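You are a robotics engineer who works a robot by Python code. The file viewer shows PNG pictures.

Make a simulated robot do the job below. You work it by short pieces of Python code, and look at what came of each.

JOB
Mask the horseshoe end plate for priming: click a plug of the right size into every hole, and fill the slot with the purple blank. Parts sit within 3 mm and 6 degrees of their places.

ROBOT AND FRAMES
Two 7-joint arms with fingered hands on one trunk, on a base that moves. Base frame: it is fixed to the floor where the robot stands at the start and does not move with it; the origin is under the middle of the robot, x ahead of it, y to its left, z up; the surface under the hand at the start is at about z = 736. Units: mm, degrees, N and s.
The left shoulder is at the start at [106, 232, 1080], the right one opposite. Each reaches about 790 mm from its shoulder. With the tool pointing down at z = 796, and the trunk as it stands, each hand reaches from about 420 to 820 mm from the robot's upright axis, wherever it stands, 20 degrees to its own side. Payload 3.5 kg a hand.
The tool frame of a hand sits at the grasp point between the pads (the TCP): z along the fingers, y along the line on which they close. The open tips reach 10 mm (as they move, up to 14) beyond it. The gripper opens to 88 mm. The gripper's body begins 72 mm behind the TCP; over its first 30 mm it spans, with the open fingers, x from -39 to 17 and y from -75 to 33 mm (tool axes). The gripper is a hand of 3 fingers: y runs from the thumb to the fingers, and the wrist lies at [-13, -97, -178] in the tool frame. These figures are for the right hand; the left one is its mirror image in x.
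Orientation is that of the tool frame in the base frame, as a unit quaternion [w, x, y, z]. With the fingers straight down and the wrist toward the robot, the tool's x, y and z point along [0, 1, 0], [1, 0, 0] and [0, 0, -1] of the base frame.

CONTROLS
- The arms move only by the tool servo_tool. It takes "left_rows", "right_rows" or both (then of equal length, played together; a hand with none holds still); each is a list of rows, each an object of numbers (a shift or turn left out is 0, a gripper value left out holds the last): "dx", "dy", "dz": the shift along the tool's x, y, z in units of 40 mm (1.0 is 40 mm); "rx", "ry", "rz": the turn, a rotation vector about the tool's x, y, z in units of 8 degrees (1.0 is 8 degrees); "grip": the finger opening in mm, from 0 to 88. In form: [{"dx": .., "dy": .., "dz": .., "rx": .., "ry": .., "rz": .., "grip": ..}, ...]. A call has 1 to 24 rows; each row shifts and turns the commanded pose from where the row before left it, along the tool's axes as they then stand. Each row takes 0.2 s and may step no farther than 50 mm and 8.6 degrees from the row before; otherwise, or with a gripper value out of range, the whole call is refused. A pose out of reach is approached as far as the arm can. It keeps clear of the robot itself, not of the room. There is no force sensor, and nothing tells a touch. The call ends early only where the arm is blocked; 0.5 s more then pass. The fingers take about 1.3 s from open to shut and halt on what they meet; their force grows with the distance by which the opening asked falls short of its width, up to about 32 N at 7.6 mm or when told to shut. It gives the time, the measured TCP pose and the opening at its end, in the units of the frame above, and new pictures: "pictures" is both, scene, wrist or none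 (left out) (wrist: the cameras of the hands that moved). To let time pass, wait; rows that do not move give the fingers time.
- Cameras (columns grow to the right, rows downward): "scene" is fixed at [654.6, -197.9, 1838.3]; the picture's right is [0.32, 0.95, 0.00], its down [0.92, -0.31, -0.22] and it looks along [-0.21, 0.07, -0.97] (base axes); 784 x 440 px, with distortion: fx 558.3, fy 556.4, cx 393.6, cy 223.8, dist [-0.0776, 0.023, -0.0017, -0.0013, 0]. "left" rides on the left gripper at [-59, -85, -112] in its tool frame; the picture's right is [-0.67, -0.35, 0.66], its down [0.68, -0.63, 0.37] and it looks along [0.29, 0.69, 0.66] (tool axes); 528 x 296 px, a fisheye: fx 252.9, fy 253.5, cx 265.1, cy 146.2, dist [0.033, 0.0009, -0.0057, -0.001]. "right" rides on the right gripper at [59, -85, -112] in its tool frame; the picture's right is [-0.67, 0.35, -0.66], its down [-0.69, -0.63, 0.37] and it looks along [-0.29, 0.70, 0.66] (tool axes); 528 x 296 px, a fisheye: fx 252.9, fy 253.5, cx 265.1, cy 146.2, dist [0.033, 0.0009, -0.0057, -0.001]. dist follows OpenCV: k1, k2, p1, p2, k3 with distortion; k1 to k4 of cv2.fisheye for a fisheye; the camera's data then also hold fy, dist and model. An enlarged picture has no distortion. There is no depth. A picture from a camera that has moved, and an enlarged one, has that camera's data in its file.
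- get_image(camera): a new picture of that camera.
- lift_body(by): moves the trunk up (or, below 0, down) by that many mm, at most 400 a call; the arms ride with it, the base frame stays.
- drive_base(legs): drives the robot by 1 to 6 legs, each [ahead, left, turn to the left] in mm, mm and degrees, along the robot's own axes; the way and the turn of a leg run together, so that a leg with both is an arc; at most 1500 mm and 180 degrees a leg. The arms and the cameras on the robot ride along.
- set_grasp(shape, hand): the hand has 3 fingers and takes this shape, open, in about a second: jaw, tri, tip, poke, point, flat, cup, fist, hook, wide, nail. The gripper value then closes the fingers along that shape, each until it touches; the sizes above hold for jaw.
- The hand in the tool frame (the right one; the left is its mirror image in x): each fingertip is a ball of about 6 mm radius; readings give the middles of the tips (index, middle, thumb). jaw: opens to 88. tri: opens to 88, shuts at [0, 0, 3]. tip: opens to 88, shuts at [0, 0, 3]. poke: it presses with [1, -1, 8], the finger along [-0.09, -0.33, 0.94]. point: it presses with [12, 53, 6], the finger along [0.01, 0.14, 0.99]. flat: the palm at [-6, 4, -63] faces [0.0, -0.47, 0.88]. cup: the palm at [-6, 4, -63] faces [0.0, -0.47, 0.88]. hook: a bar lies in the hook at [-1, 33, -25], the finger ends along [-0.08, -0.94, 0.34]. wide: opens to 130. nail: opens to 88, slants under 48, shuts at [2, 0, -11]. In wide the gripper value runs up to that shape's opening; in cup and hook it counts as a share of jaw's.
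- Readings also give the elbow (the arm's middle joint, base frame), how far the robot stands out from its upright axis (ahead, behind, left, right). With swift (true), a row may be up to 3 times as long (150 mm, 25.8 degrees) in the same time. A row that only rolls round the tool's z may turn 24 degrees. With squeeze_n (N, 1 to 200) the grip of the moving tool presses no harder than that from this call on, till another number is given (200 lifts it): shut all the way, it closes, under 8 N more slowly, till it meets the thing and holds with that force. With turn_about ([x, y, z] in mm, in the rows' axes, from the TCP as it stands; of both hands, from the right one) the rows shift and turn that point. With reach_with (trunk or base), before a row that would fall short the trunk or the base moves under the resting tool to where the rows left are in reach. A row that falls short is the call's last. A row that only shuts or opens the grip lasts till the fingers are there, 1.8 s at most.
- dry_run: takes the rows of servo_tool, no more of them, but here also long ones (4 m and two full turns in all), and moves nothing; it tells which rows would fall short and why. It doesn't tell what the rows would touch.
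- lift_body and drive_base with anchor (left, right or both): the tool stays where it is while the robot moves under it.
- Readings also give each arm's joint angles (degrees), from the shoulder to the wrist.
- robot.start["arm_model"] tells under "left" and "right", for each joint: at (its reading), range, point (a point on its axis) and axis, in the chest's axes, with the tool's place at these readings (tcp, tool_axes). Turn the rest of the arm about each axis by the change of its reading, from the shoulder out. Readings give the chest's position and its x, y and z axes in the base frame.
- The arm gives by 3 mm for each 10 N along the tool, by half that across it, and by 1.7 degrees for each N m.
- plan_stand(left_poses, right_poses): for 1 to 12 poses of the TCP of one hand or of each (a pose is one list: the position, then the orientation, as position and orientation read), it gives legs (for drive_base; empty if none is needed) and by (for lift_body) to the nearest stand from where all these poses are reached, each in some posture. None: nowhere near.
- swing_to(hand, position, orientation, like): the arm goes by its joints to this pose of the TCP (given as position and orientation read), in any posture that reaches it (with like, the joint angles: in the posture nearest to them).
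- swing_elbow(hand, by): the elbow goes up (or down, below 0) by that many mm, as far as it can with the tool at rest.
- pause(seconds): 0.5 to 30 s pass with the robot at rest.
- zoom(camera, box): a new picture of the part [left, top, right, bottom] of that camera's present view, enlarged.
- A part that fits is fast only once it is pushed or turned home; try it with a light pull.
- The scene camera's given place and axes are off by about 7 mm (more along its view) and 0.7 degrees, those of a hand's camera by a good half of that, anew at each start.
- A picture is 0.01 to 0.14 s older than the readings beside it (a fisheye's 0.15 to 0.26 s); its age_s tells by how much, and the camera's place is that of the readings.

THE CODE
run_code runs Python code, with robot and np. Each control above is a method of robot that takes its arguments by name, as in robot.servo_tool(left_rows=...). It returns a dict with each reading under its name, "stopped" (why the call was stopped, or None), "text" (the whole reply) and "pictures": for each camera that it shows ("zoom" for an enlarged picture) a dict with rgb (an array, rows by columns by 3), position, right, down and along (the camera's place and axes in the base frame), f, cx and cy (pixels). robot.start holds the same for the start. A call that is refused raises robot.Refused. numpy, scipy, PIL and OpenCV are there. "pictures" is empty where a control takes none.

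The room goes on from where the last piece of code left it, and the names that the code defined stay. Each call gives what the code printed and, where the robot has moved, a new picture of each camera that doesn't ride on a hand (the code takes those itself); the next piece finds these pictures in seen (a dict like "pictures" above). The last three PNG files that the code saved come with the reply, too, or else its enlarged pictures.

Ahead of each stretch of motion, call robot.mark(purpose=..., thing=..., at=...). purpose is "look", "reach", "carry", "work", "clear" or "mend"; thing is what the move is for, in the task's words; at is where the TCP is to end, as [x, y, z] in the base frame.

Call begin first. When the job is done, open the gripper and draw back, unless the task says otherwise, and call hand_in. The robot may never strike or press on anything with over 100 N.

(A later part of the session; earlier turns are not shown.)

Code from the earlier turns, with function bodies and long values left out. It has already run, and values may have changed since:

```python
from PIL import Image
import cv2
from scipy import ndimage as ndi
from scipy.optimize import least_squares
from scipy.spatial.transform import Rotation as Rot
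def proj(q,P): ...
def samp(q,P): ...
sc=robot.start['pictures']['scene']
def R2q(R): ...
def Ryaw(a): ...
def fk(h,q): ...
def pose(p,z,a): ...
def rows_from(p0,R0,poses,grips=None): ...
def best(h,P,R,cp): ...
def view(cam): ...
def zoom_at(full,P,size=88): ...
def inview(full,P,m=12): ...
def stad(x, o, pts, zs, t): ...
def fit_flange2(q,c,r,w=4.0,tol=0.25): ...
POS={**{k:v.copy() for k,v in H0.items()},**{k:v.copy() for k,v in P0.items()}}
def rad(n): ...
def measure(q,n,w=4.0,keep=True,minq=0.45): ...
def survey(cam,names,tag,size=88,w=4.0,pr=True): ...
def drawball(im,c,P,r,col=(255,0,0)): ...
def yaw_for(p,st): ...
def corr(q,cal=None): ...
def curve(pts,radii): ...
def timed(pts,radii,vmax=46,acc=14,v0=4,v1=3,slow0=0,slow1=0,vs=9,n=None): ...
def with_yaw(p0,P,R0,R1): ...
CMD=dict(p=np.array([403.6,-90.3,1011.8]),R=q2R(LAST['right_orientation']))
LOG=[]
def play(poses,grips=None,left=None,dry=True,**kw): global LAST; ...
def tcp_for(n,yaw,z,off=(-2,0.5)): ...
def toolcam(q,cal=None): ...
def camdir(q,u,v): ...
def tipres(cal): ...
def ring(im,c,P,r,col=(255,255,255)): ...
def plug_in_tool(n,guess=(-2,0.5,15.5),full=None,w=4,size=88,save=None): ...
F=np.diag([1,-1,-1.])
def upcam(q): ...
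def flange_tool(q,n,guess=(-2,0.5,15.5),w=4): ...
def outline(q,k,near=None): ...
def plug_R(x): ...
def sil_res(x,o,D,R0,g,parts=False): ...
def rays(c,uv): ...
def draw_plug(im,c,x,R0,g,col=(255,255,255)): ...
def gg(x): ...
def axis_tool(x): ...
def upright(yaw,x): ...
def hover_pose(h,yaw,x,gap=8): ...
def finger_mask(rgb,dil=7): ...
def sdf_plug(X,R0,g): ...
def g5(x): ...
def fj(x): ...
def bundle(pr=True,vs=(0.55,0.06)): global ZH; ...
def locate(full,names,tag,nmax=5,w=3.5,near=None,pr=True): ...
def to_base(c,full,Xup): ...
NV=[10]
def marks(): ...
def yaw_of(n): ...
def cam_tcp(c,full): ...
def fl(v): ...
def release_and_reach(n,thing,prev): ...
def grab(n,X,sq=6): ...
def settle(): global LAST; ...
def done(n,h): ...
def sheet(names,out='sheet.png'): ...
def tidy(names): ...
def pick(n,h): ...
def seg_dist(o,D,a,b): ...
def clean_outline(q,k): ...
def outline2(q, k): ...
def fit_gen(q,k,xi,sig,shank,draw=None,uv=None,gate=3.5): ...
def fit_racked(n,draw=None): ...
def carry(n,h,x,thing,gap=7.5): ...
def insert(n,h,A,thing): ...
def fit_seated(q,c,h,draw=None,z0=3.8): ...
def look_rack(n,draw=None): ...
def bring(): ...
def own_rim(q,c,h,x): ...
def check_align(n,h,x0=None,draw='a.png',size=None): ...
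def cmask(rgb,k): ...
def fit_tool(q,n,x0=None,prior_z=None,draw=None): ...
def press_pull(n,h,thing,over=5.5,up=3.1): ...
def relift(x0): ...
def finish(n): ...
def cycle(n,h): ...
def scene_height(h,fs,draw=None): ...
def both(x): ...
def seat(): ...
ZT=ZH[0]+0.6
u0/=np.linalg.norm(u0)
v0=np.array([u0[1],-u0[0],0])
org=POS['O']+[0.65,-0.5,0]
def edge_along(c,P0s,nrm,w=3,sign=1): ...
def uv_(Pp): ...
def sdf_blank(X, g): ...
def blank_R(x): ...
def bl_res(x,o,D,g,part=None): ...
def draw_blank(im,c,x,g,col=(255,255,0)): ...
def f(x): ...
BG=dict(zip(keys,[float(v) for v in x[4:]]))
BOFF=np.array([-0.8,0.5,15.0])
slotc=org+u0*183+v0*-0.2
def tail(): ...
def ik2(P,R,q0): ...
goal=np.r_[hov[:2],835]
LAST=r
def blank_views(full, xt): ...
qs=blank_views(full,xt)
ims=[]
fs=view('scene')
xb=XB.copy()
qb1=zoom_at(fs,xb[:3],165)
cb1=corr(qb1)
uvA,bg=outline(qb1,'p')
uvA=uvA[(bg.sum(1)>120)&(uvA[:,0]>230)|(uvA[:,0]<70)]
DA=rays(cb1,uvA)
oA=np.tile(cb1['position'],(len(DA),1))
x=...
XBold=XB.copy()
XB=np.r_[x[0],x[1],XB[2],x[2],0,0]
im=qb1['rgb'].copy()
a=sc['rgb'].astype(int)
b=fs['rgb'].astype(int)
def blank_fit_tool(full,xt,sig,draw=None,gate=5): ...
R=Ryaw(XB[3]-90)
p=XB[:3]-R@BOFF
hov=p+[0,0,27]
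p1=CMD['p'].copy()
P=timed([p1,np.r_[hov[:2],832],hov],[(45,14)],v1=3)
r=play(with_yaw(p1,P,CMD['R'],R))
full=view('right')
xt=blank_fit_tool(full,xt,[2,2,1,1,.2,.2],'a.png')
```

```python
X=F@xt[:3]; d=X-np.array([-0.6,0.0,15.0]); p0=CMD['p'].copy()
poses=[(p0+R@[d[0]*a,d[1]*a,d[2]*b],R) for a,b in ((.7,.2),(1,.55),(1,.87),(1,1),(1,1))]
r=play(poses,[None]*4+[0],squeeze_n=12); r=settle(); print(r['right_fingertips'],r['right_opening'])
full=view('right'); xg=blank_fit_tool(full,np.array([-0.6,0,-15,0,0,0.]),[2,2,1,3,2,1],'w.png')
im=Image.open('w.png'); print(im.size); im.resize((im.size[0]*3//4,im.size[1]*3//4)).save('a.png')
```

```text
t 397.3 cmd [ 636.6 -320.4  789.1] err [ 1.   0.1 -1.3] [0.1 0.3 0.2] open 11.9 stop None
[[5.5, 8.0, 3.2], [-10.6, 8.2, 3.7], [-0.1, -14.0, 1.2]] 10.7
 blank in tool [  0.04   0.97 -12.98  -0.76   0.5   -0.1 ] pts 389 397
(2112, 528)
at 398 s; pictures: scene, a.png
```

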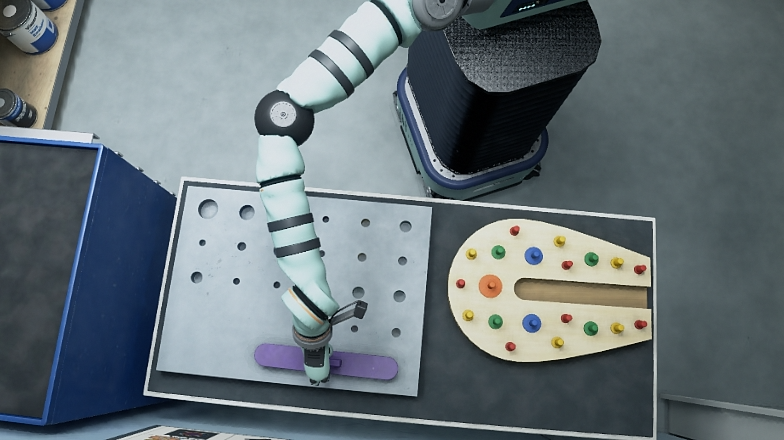

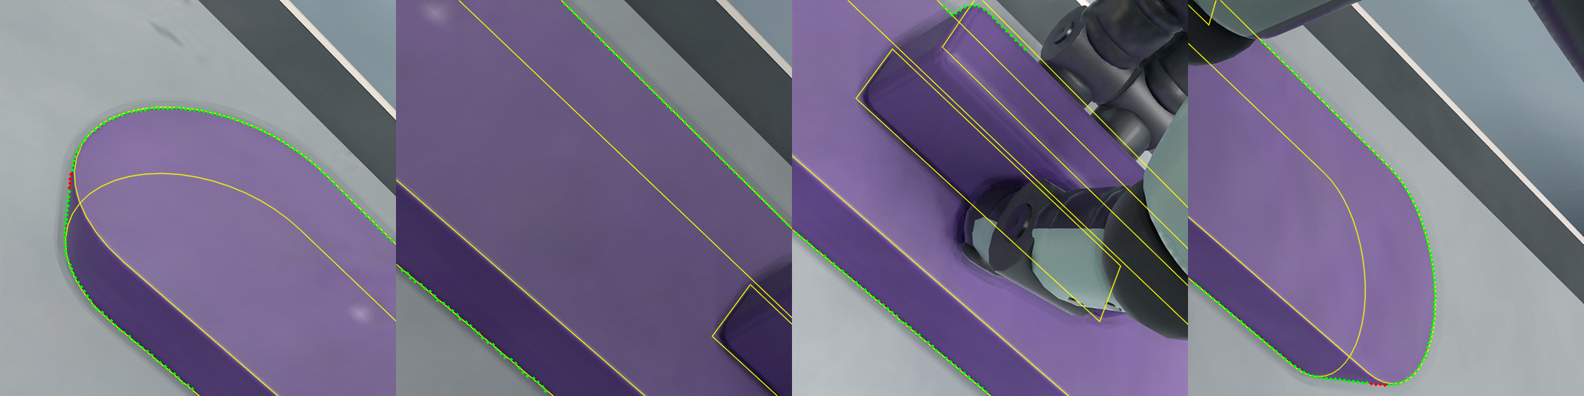

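```python
su=np.degrees(np.arctan2(u0[1],u0[0]))+0.09
robot.mark(purpose='carry',thing='purple blank',at=fl(np.r_[slotc[:2],774]))
p0=CMD['p'].copy(); P=timed([p0,p0+[0,0,40],p0+[3,25,52]],[(22,22)],slow0=6,vs=7,vmax=20,v0=3)
r=play([(a,R) for a in P]); r=settle(); print(r['right_fingertips'],r['right_opening'])
full=view('right'); xg=blank_fit_tool(full,xg,[2,2,2,3,3,3],'w.png',gate=10)
im=Image.open('w.png'); im.resize((im.size[0]*3//4,im.size[1]*3//4)).save('a.png')
```

```text
t 399.2 cmd [ 639.6 -295.4  841.1] err [0.8 0.4 0.5] [-0.1  0.4  0.2] open 10.5 stop None
[[5.5, 8.0, 3.2], [-8.8, 8.2, 3.0], [-0.6, -12.7, 1.9]] 10.5
 blank in tool [  0.34   0.89 -13.32  -1.05   1.21  -1.58] pts 359 371
at 400 s; pictures: scene, a.png
```

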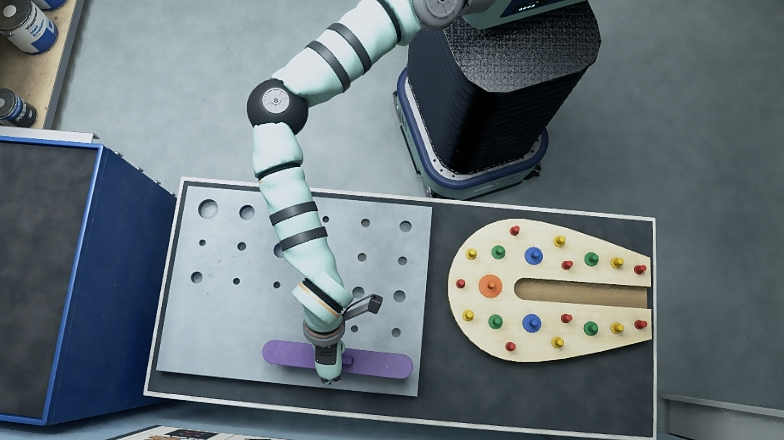

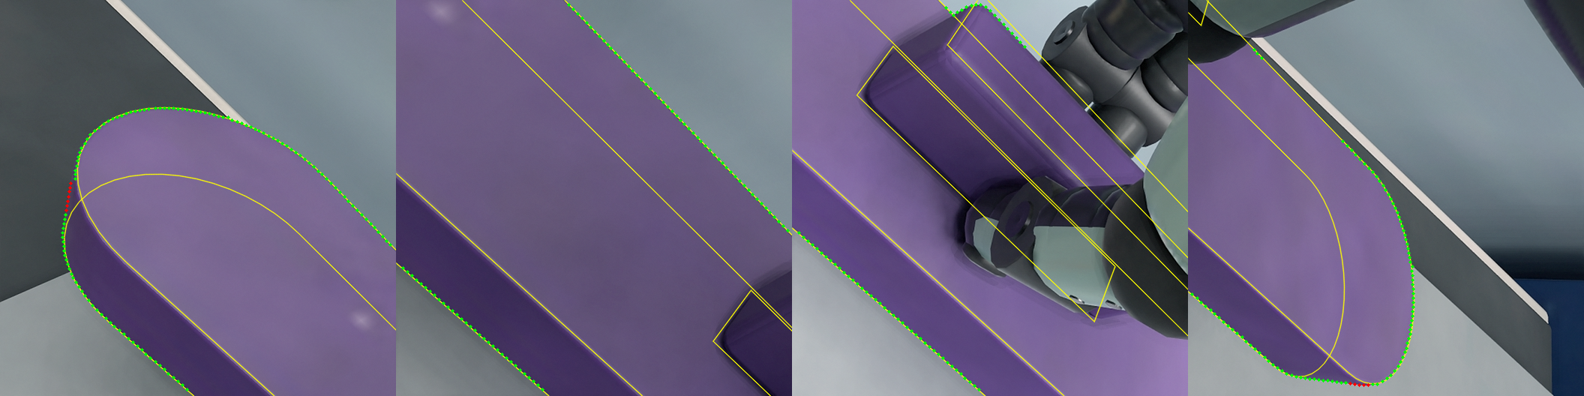

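```python
UC=68.23+(BG['L']-BG['W'])/2+0.4
def slot_pose(xg,gap):
    Rt=Rot.from_euler('z',su,degrees=True).as_matrix()@blank_R(xg).T@F
    c=org+u0*UC-0.2*v0; c[2]=ZT+gap+BG['T']; return c-Rt@(F@xg[:3]),Rt
hov,Rh=slot_pose(xg,10); p0=CMD['p'].copy()
P=timed([p0,p0+[3,45,11],np.r_[hov[:2],852],hov],[(25,40),(45,26)],vmax=36,acc=8,v0=3,v1=2,slow1=6,vs=8); poses=with_yaw(p0,P,CMD['R'],Rh); print(len(poses))
if len(poses)>24:
    P=timed([p0,p0+[3,45,11],np.r_[hov[:2],852],hov],[(25,40),(45,26)],vmax=36,acc=8,v0=3,v1=2,slow1=6,vs=8,n=24); poses=with_yaw(p0,P,CMD['R'],Rh)
r=play(poses); r=settle(); print(r['right_fingertips'],r['right_opening'],r['right_joint angles'])
def blank_state(xg,draw='w.png'):
    full=view('right'); NV[0]+=1; c,k=locate(full,[m for m in marks() if '@' in m and m[0]!='y'],'r%03d'%NV[0],nmax=6)
    x=blank_fit_tool(full,xg,[2,2,2,3,3,3],draw,gate=6); om=np.r_[POS['O'][:2],ZT]; out={}
    for nm,s_ in (('nose',-114.6),('mid',0),('tail',114.6)):
        b=to_base(c,full,x[:3]+blank_R(x)@[s_,0,-BG['T']])-om; out[nm]=np.array([b@u0-(UC-0.4)-s_,b@v0,b[2]])
    sd=to_base(c,full,x[:3]+blank_R(x)@[0,20,-BG['T']])-to_base(c,full,x[:3]+blank_R(x)@[0,-20,-BG['T']])
    with np.printoptions(precision=2): print(' bottom (along, across, over plate):',out,'roll %.2f'%np.degrees(sd[2]/40))
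    im=Image.open(draw); im.resize((im.size[0]*3//4,im.size[1]*3//4)).save('a.png')
    return x,out,c,full
xg,out,c,full=blank_state(xg)
Image.fromarray(full['rgb']).resize((1056,592),Image.LANCZOS).save('b.png')
fs=view('scene'); qs_=zoom_at(fs,org+u0*UC,165); Image.fromarray(cv2.resize(qs_['rgb'],None,fx=2,fy=2)).save('c.png')
```

```text
19
t 404.4 cmd [670.7 191.4 802.1] err [0.7 1.  0.2] [0.3 0.1 0.2] open 11.5 stop None
[[5.5, 8.0, 3.2], [-8.8, 8.2, 3.0], [-0.6, -12.7, 1.9]] 11.5 [85.6, 33.9, -70.2, 83.7, 72.9, -105.6, 123.2]
 located on ['g@G4', 'g@G3', 'r@R6', 'r@R5'] [-0.41 -1.75  0.14  0.04 -0.03  0.03] max res 2.5
 blank in tool [  0.     0.86 -13.43  -1.31   0.78  -0.92] pts 344 394
 bottom (along, across, over plate): {'nose': array([ 1.61,  1.44, 10.97]), 'mid': array([1.6 , 1.56, 9.88]), 'tail': array([1.6 , 1.67, 8.8 ])} roll -0.29
at 405 s; pictures: scene, a.png, b.png, c.png
```

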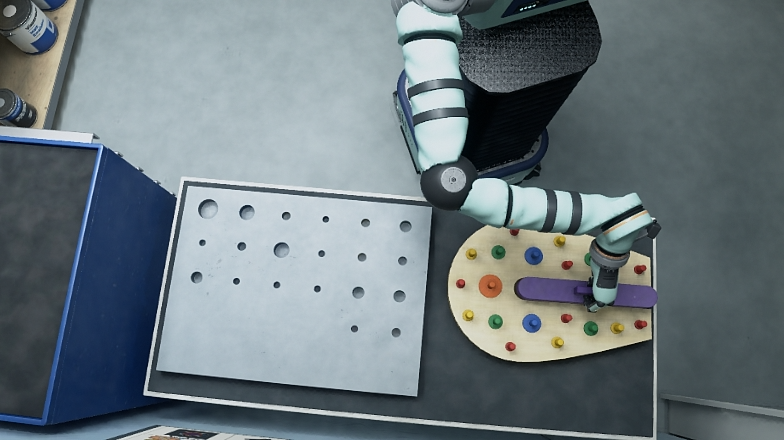

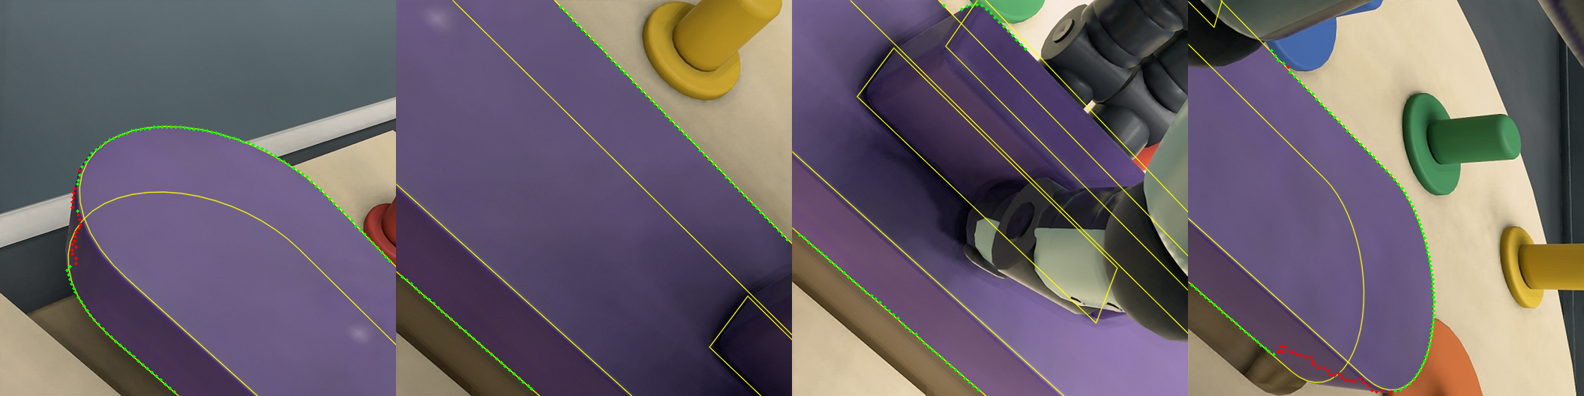

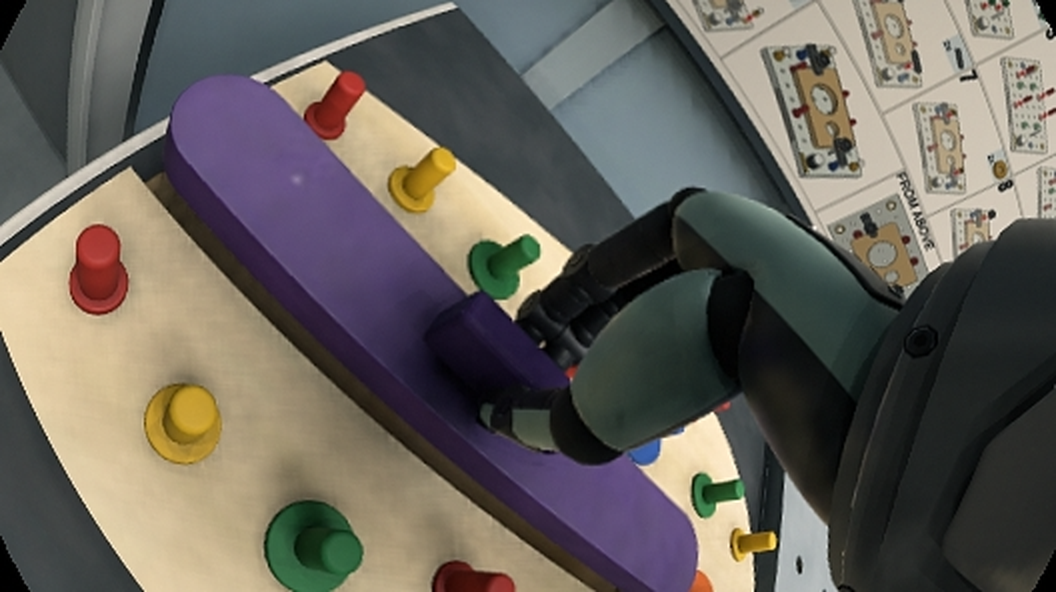

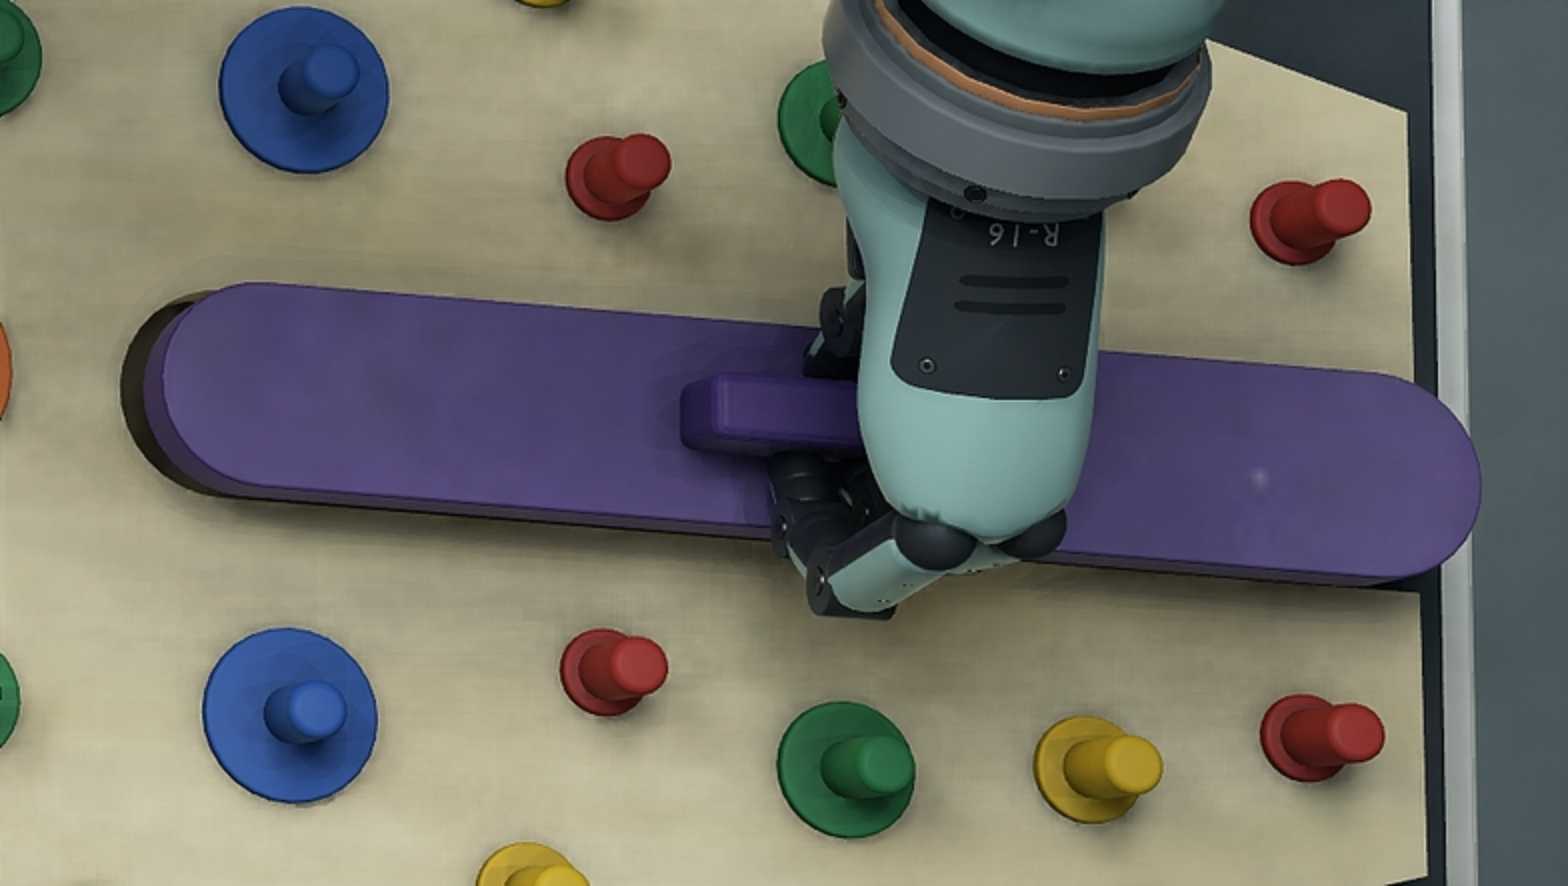

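```python
us=np.array([np.cos(np.radians(su)),np.sin(np.radians(su)),0]); vs_=np.array([us[1],-us[0],0]); rc=org+u0*68.23-0.02*v0
def scene_blank(zmid,pitch,roll=0,draw='c.png'):
    fs=view('scene'); Ds=[]; ims=[]; x0=np.r_[(rc+us*114.6)[:2],ZT+zmid+BG['T'],su,roll,pitch]; qs=[]
    for s_ in (-80,85):
        q=zoom_at(fs,x0[:3]+us*s_,90); c_=corr(q); uv,bg=outline(q,'p'); D=rays(c_,uv); m=finger_mask(q['rgb']); 
        Pz=c_['position']+D*((x0[2]-c_['position'][2])/D[:,2:]); k=(np.abs((Pz-x0[:3])@us-15)>55)&(np.abs(bl_res(x0,np.tile(c_['position'],(len(D),1)),D,BG))<4)
        Ds.append(D[k]); qs.append((q,c_,uv[k]))
    D=np.vstack(Ds); o=np.tile(c_['position'],(len(D),1)); a=x0[[0,1,3]]
    mk=lambda a:np.r_[a[0],a[1],x0[2],a[2],x0[4:]]
    for fsc in (1,0.2): a=least_squares(lambda a:bl_res(mk(a),o,D,BG),a,loss='cauchy',f_scale=fsc).x
    x=mk(a); res=bl_res(x,o,D,BG); o_={}
    for nm,s_ in (('nose',-114.6),('tail',114.6)):
        b=x[:3]+blank_R(x)@[s_,0,-BG['T']]-rc; o_[nm]=np.array([b@us-114.6-s_,b@vs_])
    with np.printoptions(precision=2): print(' scene (along, across):',o_,'pts',(np.abs(res)<0.3).sum(),len(res))
    j=0
    for q,c_,uv in qs:
        im=q['rgb'].copy()
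        for p_,e in zip(uv,res[j:j+len(uv)]): cv2.circle(im,tuple(np.round(p_).astype(int).tolist()),1,(0,255,0) if abs(e)<0.3 else (255,0,0),-1)
        j+=len(uv); ims.append(im)
    Image.fromarray(np.hstack(ims)).save(draw); return o_
pitch=np.degrees((out['nose'][2]-out['tail'][2])/229.2); so=scene_blank(out['mid'][2],pitch)
def correct(out,so,zgoal,along=0.8):
    an=0.5*(out['nose'][1]+so['nose'][1]); at=0.5*(out['tail'][1]+so['tail'][1]); al=0.5*(out['mid'][0]+so['nose'][0])
    yaw=(at-an)/229.2; pit=(out['nose'][2]-out['tail'][2])/229.2
    # v0 is u0 turned clockwise, so a tail that is off toward +v0 needs a counter-clockwise turn
    Rc=Rot.from_rotvec(np.array([0,0,yaw])+v0*pit).as_matrix()
    assert (Rc@u0)[2]*pit>=0 or abs(pit)<1e-6
    return CMD['p']+u0*(along-al)-v0*(an+at)/2+[0,0,zgoal-out['mid'][2]],Rc@CMD['R']
pg,Rg=correct(out,so,2.5); p0=CMD['p'].copy(); R0_=CMD['R']; rv=Rot.from_matrix(R0_.T@Rg).as_rotvec(); d=pg-p0; print(d,np.degrees(rv))
r=play([(p0+d*[a,a,b],R0_@Rot.from_rotvec(rv*a).as_matrix()) for a,b in ((.6,.25),(1,.65),(1,.92),(1,1))],dry=False); settle()
xg,out,c,full=blank_state(xg); pitch=np.degrees((out['nose'][2]-out['tail'][2])/229.2); so=scene_blank(out['mid'][2],pitch)
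```

```text
scene (along, across): {'nose': array([1.7 , 1.03]), 'tail': array([1.69, 1.28])} pts 326 542
[-1.6 -0.3 -7.4] [-0.   0.5 -0. ]
t 406.0 cmd [669.1 191.2 794.7] err [ 0.1 -0.2 -0. ] [0.1 0.1 0.1] open 11.5 stop None
 located on ['g@G3', 'g@G4', 'r@R5', 'r@R6'] [-0.95 -0.44 -0.17 -0.01 -0.01  0.09] max res 1.5
 blank in tool [  0.03   0.88 -13.38  -1.36   0.85  -1.  ] pts 349 395
 bottom (along, across, over plate): {'nose': array([ 0.6 , -0.04,  2.64]), 'mid': array([0.6 , 0.06, 2.66]), 'tail': array([0.6 , 0.16, 2.67])} roll -0.06
 scene (along, across): {'nose': array([ 0.57, -0.65]), 'tail': array([ 0.57, -0.05])} pts 327 543
at 407 s; pictures: scene, a.png, c.png
```

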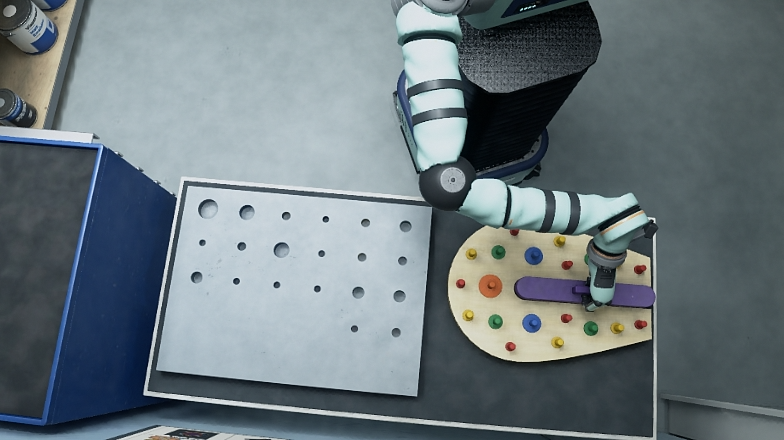

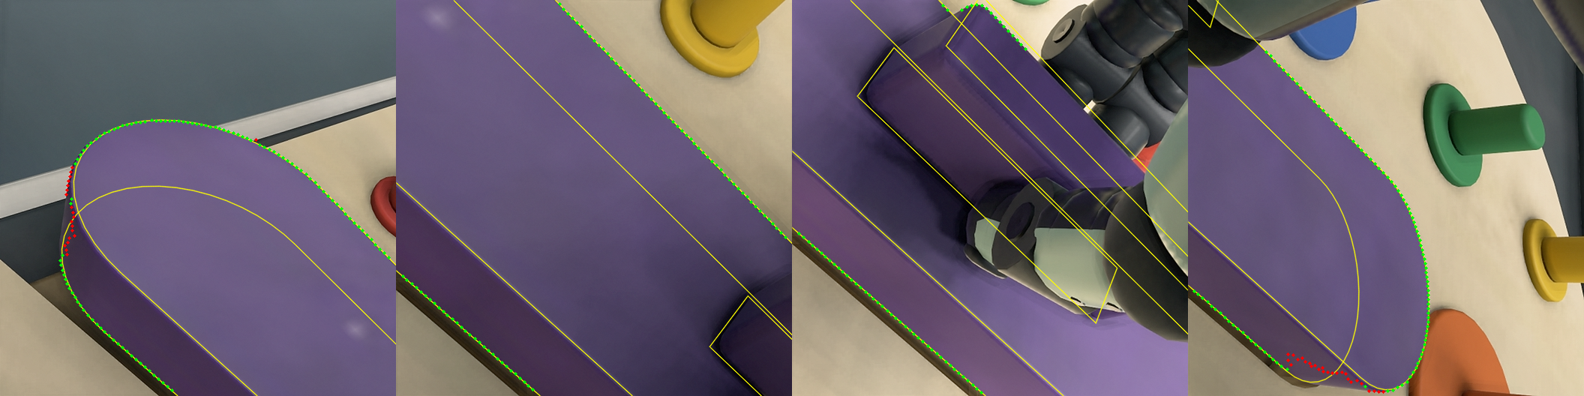

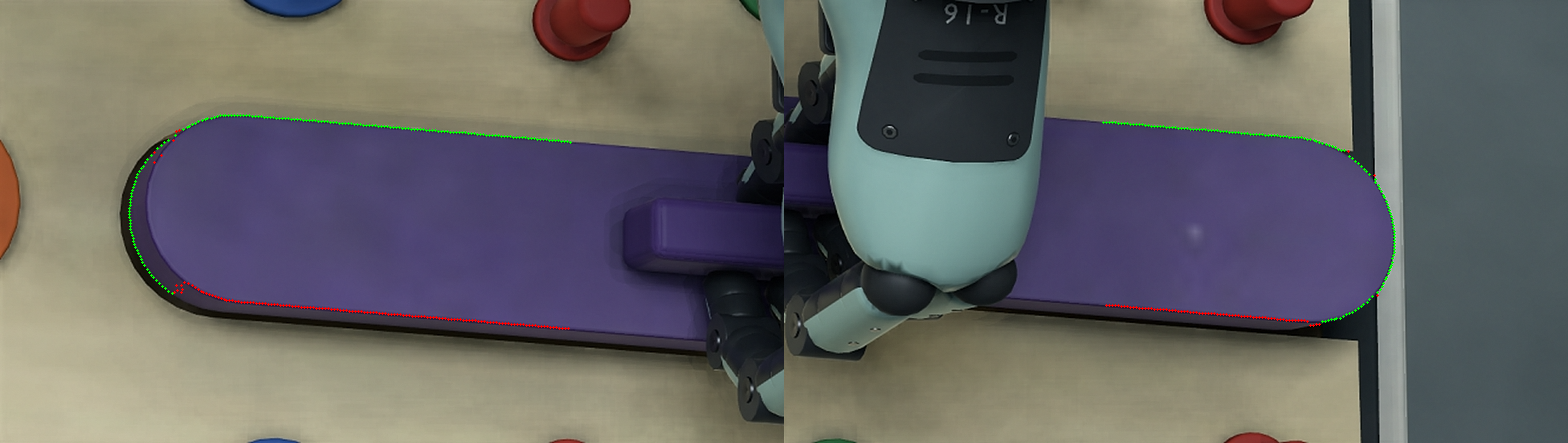

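```python
p0=CMD['p'].copy(); R=CMD['R']; e=0.2*v0
r=play([(p0+e+[0,0,-z],R) for z in (2,5,8,9)],dry=False); settle()
xg,out,c,full=blank_state(xg)
assert max(out['nose'][2],out['tail'][2])<-3.5,'not entered'
p0=CMD['p'].copy(); dz=out['mid'][2]+18.0
r=play([(p0+[0,0,-z],R) for z in (dz*0.3,dz*0.65,dz*0.9,dz)],dry=False); settle(); print(LAST['right_fingertips'])
full=view('right'); Image.fromarray(full['rgb']).resize((1056,592),Image.LANCZOS).save('b.png')
fs=view('scene'); qs_=zoom_at(fs,org+u0*UC,165); Image.fromarray(cv2.resize(qs_['rgb'],None,fx=2,fy=2)).save('c.png')
fl_=view('left'); Image.fromarray(zoom_at(fl_,org+u0*300,50)['rgb']).save('d.png')
```

```text
t 407.5 cmd [669.3 191.1 785.7] err [ 0.8 -0.4  0.8] [0.1 0.1 0.1] open 11.5 stop None
 located on ['g@G4', 'g@G3', 'r@R5', 'r@R6'] [-0.64 -0.27 -0.   -0.01 -0.04  0.07] max res 1.6
 blank in tool [  0.09  -2.26 -13.21  -1.3    9.79  -0.81] pts 307 406
 bottom (along, across, over plate): {'nose': array([ 0.12,  0.02, -5.19]), 'mid': array([ 0.12,  0.22, -5.67]), 'tail': array([ 0.11,  0.41, -6.15])} roll 8.75
t 409.2 cmd [669.3 191.1 773.4] err [ 0.1 -0.4  0.1] [0.1 0.1 0.1] open 11.6 stop None
[[5.5, 8.0, 3.2], [-9.2, 7.9, 1.8], [-0.6, -12.7, 1.9]]
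at 410 s; pictures: scene, b.png, c.png, d.png
```

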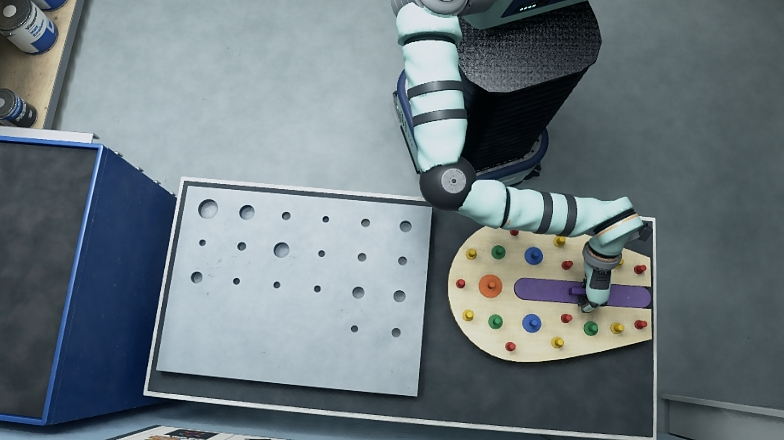

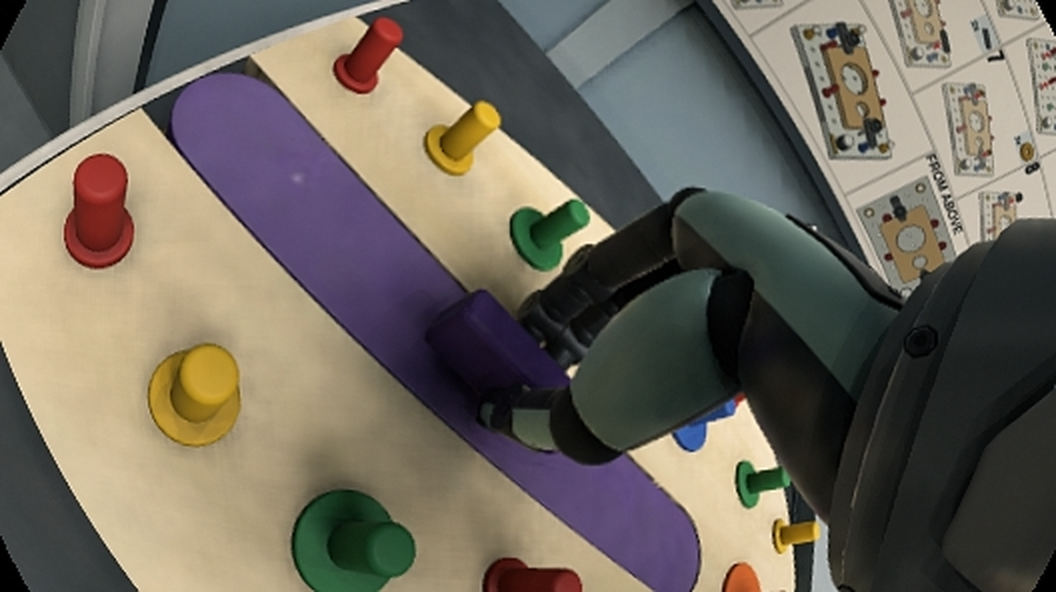

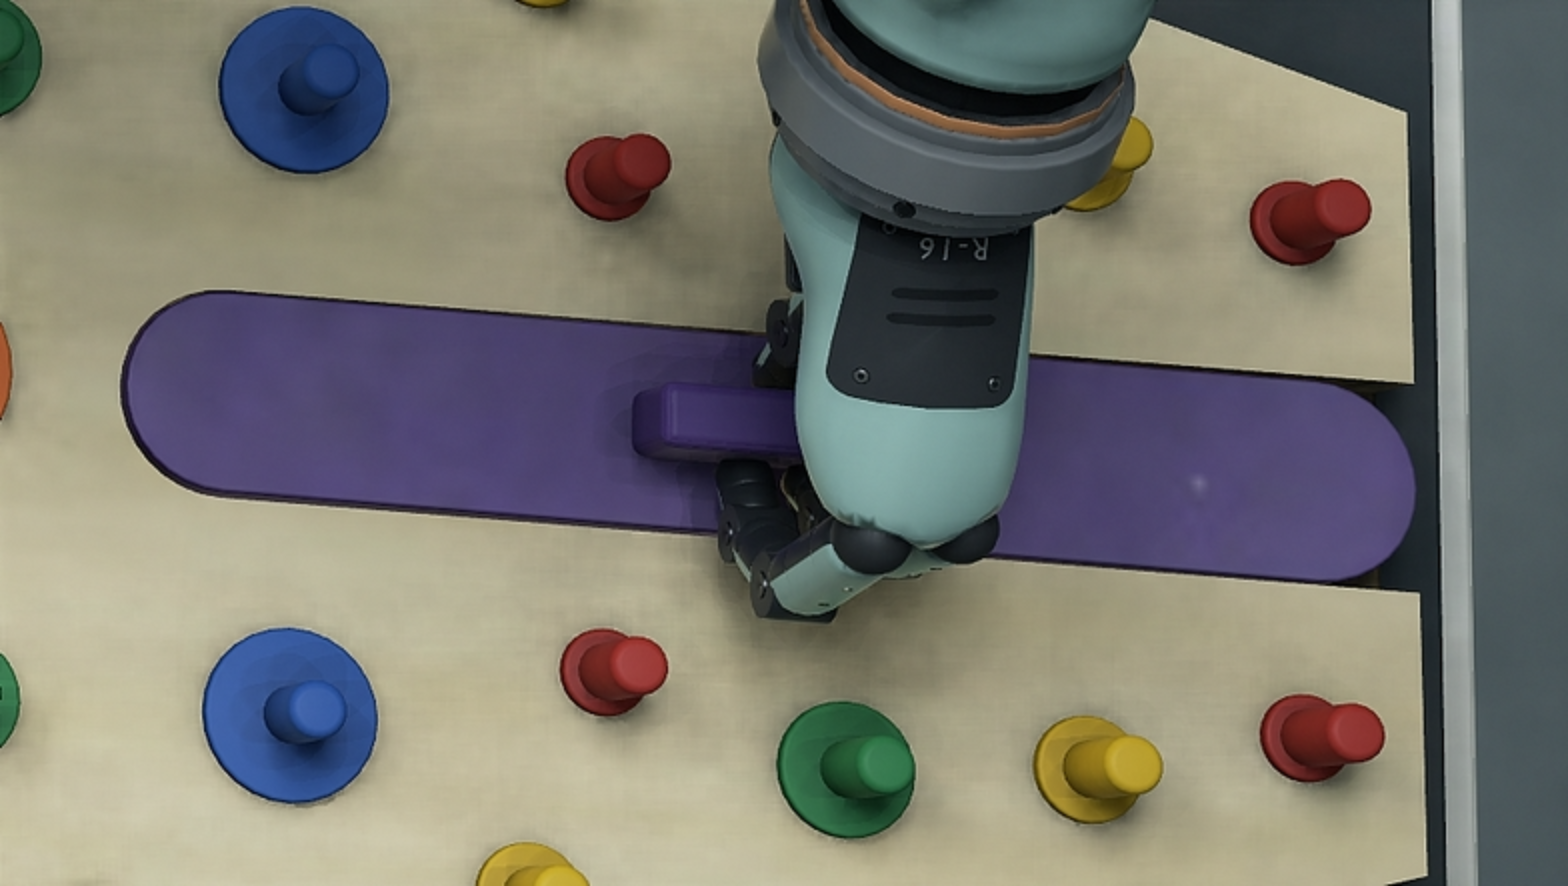

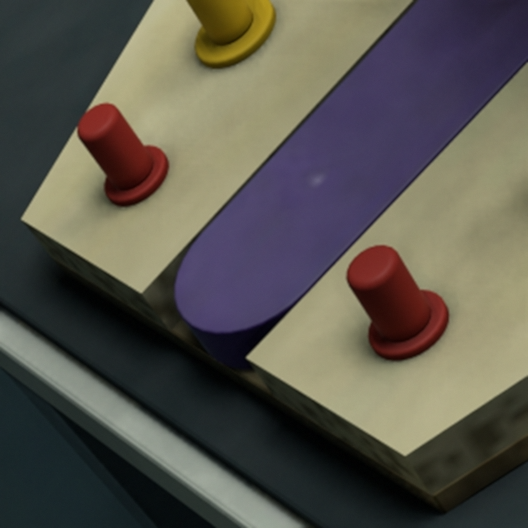

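```python
BGfull=dict(BG)
def blank_top(x0):
    global BG
    BG={**BGfull,'T':0.6}
    try:
        full=view('right'); NV[0]+=1; c,k=locate(full,[m for m in marks() if '@' in m and m[0]!='y'],'r%03d'%NV[0],nmax=6,pr=False)
        x=blank_fit_tool(full,x0,[1,1,1.5,1,1,1],'w.png',gate=2.5); om=np.r_[POS['O'][:2],ZT]; out={}
        for nm,s_ in (('nose',-114.6),('mid',0),('tail',114.6)):
            b=to_base(c,full,x[:3]+blank_R(x)@[s_,0,0])-om; out[nm]=np.array([b@u0-(UC-0.4)-s_,b@v0,b[2]])
    finally: BG=dict(BGfull)
    t=cam_tcp(c,full)[0]
    with np.printoptions(precision=2): print(' top (along, across, over plate):',out,'tcp z',round(t[2],2),'-cmd',t-CMD['p'])
    return x,out,t
x0=np.array([0.03,0.88,-13.38,-1.36,0.85,-1.])
x1,o1,t1=blank_top(x0)
robot.mark(purpose='work',thing='purple blank',at=fl(CMD['p'])); p0=CMD['p'].copy()
r=play([(p0+[0,0,-z],R) for z in (3,6)],dry=False); settle(); x2,o2,t2=blank_top(x0+[0,0,1,0,0,0])
im=Image.open('w.png'); im.resize((im.size[0]*3//4,im.size[1]*3//4)).save('a.png')
```

```text
blank in tool [ -0.94   1.91 -12.35  -0.96   1.02  -1.53] pts 427 482
 top (along, across, over plate): {'nose': array([-0.62, -0.22, -0.39]), 'mid': array([-0.63, -0.84,  0.72]), 'tail': array([-0.63, -1.45,  1.82])} tcp z 774.05 -cmd [1.18 0.78 0.65]
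t 410.2 cmd [669.3 191.1 767.4] err [-0.   0.2  5.1] [ 0.1 -0.   0.1] open 12.0 stop None
 blank in tool [ -0.83   1.81 -10.8   -0.93   1.12  -1.51] pts 428 468
 top (along, across, over plate): {'nose': array([-0.58,  0.18, -0.36]), 'mid': array([-0.59, -0.7 ,  0.84]), 'tail': array([-0.6 , -1.59,  2.05])} tcp z 772.63 -cmd [1.18 0.66 5.23]
at 411 s; pictures: scene, a.png
```

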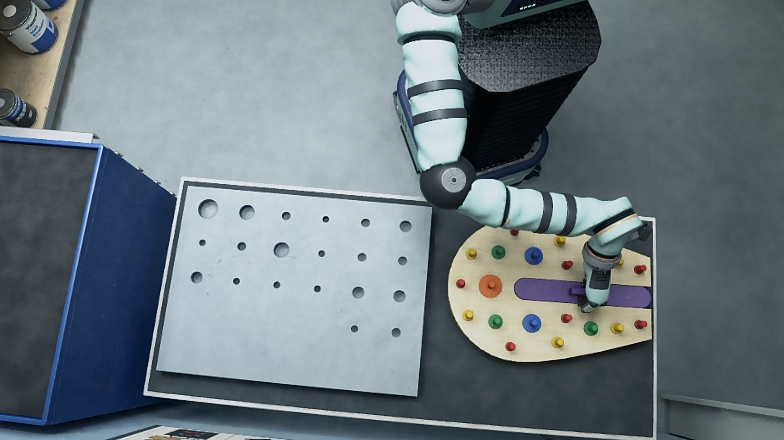

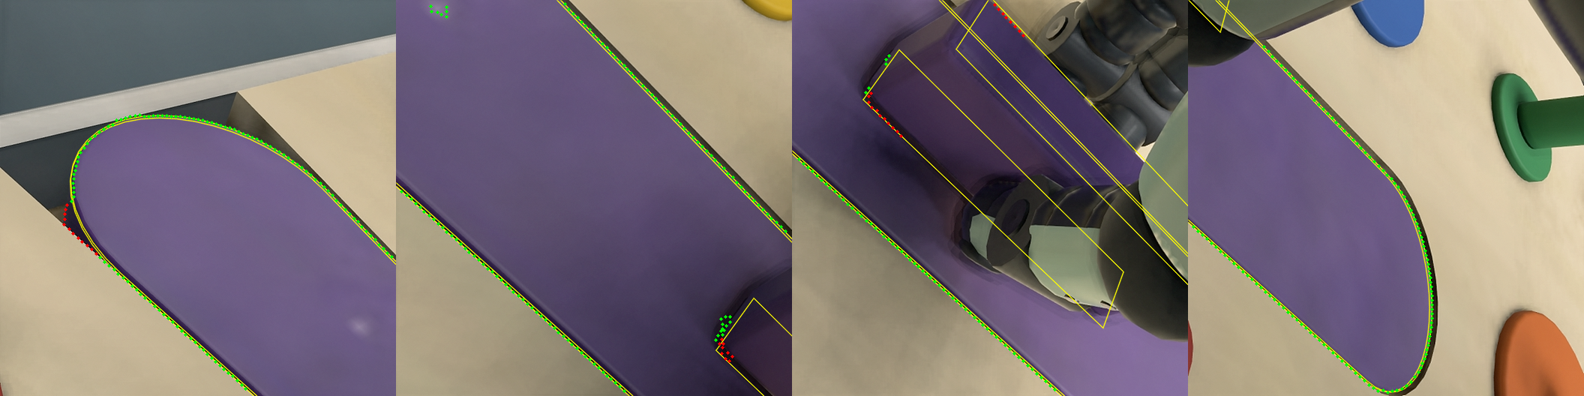

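```python
p1=CMD['p'].copy(); dz=775.8-p1[2]
r=play([(p1+[0,0,dz*a],R) for a in (0.55,0.88,1)],dry=False); settle(); x3,o3,t3=blank_top(x0)
fl_=view('left'); Image.fromarray(zoom_at(fl_,org+u0*300,50)['rgb']).save('e.png')
Image.fromarray(np.hstack([np.array(Image.open('d.png')),np.array(Image.open('e.png'))])).save('a.png')
```

```text
t 411.8 cmd [669.3 191.1 775.8] err [ 0.2  0.2 -0.1] [0.2 0.1 0.1] open 11.3 stop None
 blank in tool [ -1.89   2.98 -11.67  -0.61  -1.49  -2.31] pts 406 440
 top (along, across, over plate): {'nose': array([-1.24, -0.44,  0.98]), 'mid': array([-1.29, -1.98,  3.68]), 'tail': array([-1.33, -3.52,  6.37])} tcp z 776.33 -cmd [1.22 1.09 0.53]
at 412 s; pictures: scene, e.png, a.png
```

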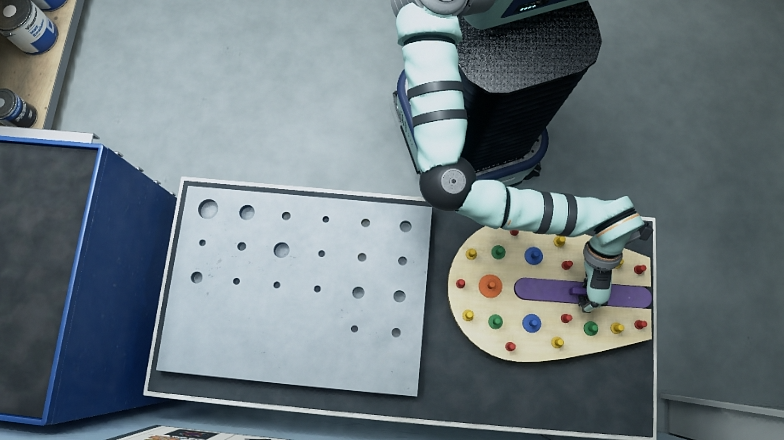

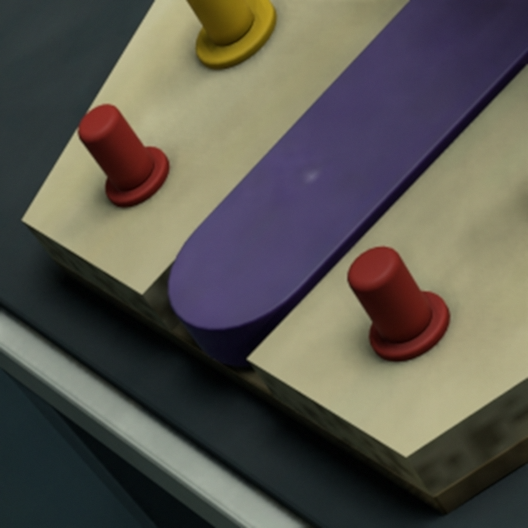

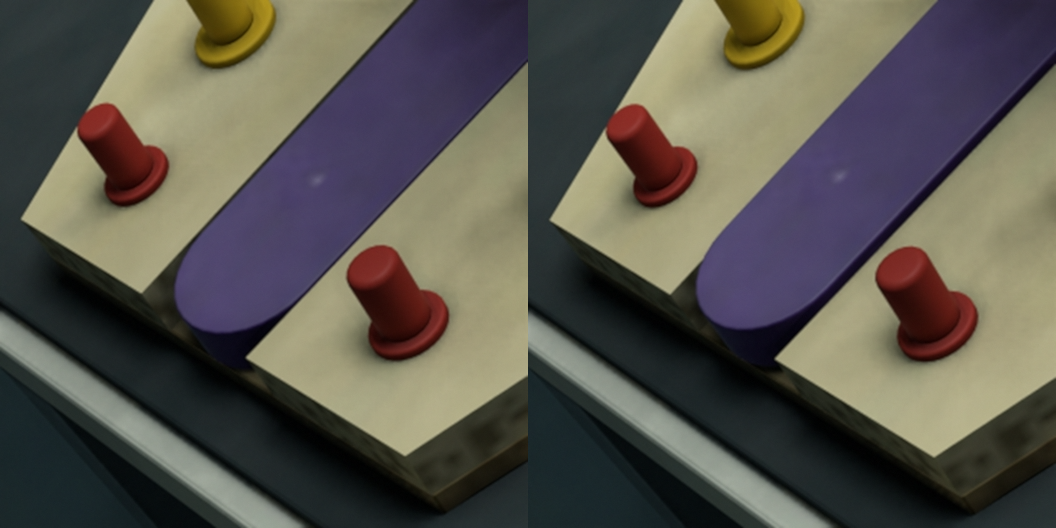

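```python
def gaps(q):
    c=corr(q); o=[]
    def prof(P0,n,ts):
        return np.nanmean(samp(c,P0[:,None]+ts[None,:,None]*n),0)
    ts=np.arange(-3,3,0.05)
    for s0,s1 in ((10,70),(190,225)):
        for sg in (1,-1):
            I=prof(rc+np.arange(s0,s1,1.)[:,None]*us+sg*21.5*vs_,sg*vs_,ts); b=ndi.gaussian_filter1d(I[:,2]-I[:,1],2,order=1); w=ndi.gaussian_filter1d(I[:,1],2,order=1)
            o.append((s0,sg,round(21.5+ts[b.argmin()],2),round(21.5+ts[w.argmax()],2)))
    I=prof(rc-21.5*us+np.arange(-2,2.1,.5)[:,None]*vs_,-us,ts); b=ndi.gaussian_filter1d(I[:,2]-I[:,1],2,order=1); w=ndi.gaussian_filter1d(I[:,1],2,order=1)
    o.append(('nose',round(21.5+ts[b.argmin()],2),round(21.5+ts[w.argmax()],2)))
    I=prof(rc+250*us+np.arange(-2,2.1,.5)[:,None]*vs_,us,ts); b=ndi.gaussian_filter1d(I[:,2]-I[:,1],2,order=1); o.append(('tail',round(250+ts[b.argmin()],2)))
    ts2=np.arange(-8,8,0.05); I=prof(rc+250*us+np.arange(28,45,1.)[:,None]*vs_,us,ts2); o.append(('plate end',round(250+ts2[ndi.gaussian_filter1d(I[:,0],2,order=1).argmin()],2)))
    return [tuple(float(v) if not isinstance(v,str) else v for v in a) for a in o]
for a in gaps(qs_): print(a)
print(LOG[-4:])
```

```text
(10.0, 1.0, 21.85, 21.9)
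(10.0, -1.0, 21.6, 22.1)
(190.0, 1.0, 21.55, 21.9)
(190.0, -1.0, 21.1, 22.1)
('nose', 22.0, 22.0)
('tail', 250.75)
('plate end', 251.0)
[(407.5, array([669.3, 191.1, 785.7]), array([ 0.8, -0.4,  0.8]), array([0.1, 0.1, 0.1])), (409.2, array([669.3, 191.1, 773.4]), array([ 0.1, -0.4,  0.1]), array([0.1, 0.1, 0.1])), (410.2, array([669.3, 191.1, 767.4]), array([-0. ,  0.2,  5.1]), array([ 0.1, -0. ,  0.1])), (411.8, array([669.3, 191.1, 775.8]), array([ 0.2,  0.2, -0.1]), array([0.2, 0.1, 0.1]))]
at 412 s; pictures: none, as the robot has not moved
```

```python
p0=CMD['p'].copy(); robot.mark(purpose='work',thing='purple blank',at=fl(p0+[0,0,-4]))
r=play([(p0+[0,0,z],R) for z in (3,9,15,17.5)],dry=False); settle()
xg,out,c,full=blank_state(np.array([0.03,0.88,-12.8,-1.3,0.85,-1.])); pitch=np.degrees((out['nose'][2]-out['tail'][2])/229.2); so=scene_blank(out['mid'][2],pitch)
```

```text
t 413.3 cmd [669.3 191.1 793.3] err [ 0.2 -0.  -0.2] [0.2 0.1 0.1] open 11.3 stop None
 located on ['g@G4', 'g@G3', 'r@R5', 'r@R6'] [-1.47 -0.34 -0.16 -0.02 -0.02  0.04] max res 2.1
 blank in tool [  0.59   0.68 -13.01  -3.24   2.01  -0.99] pts 347 379
 bottom (along, across, over plate): {'nose': array([ 1.72, -4.19,  0.77]), 'mid': array([ 1.65, -0.34,  1.07]), 'tail': array([1.59, 3.51, 1.36])} roll 0.97
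 scene (along, across): {'nose': array([ 1.63, -4.67]), 'tail': array([1.46, 4.01])} pts 265 379
at 414 s; pictures: scene, a.png, c.png
```

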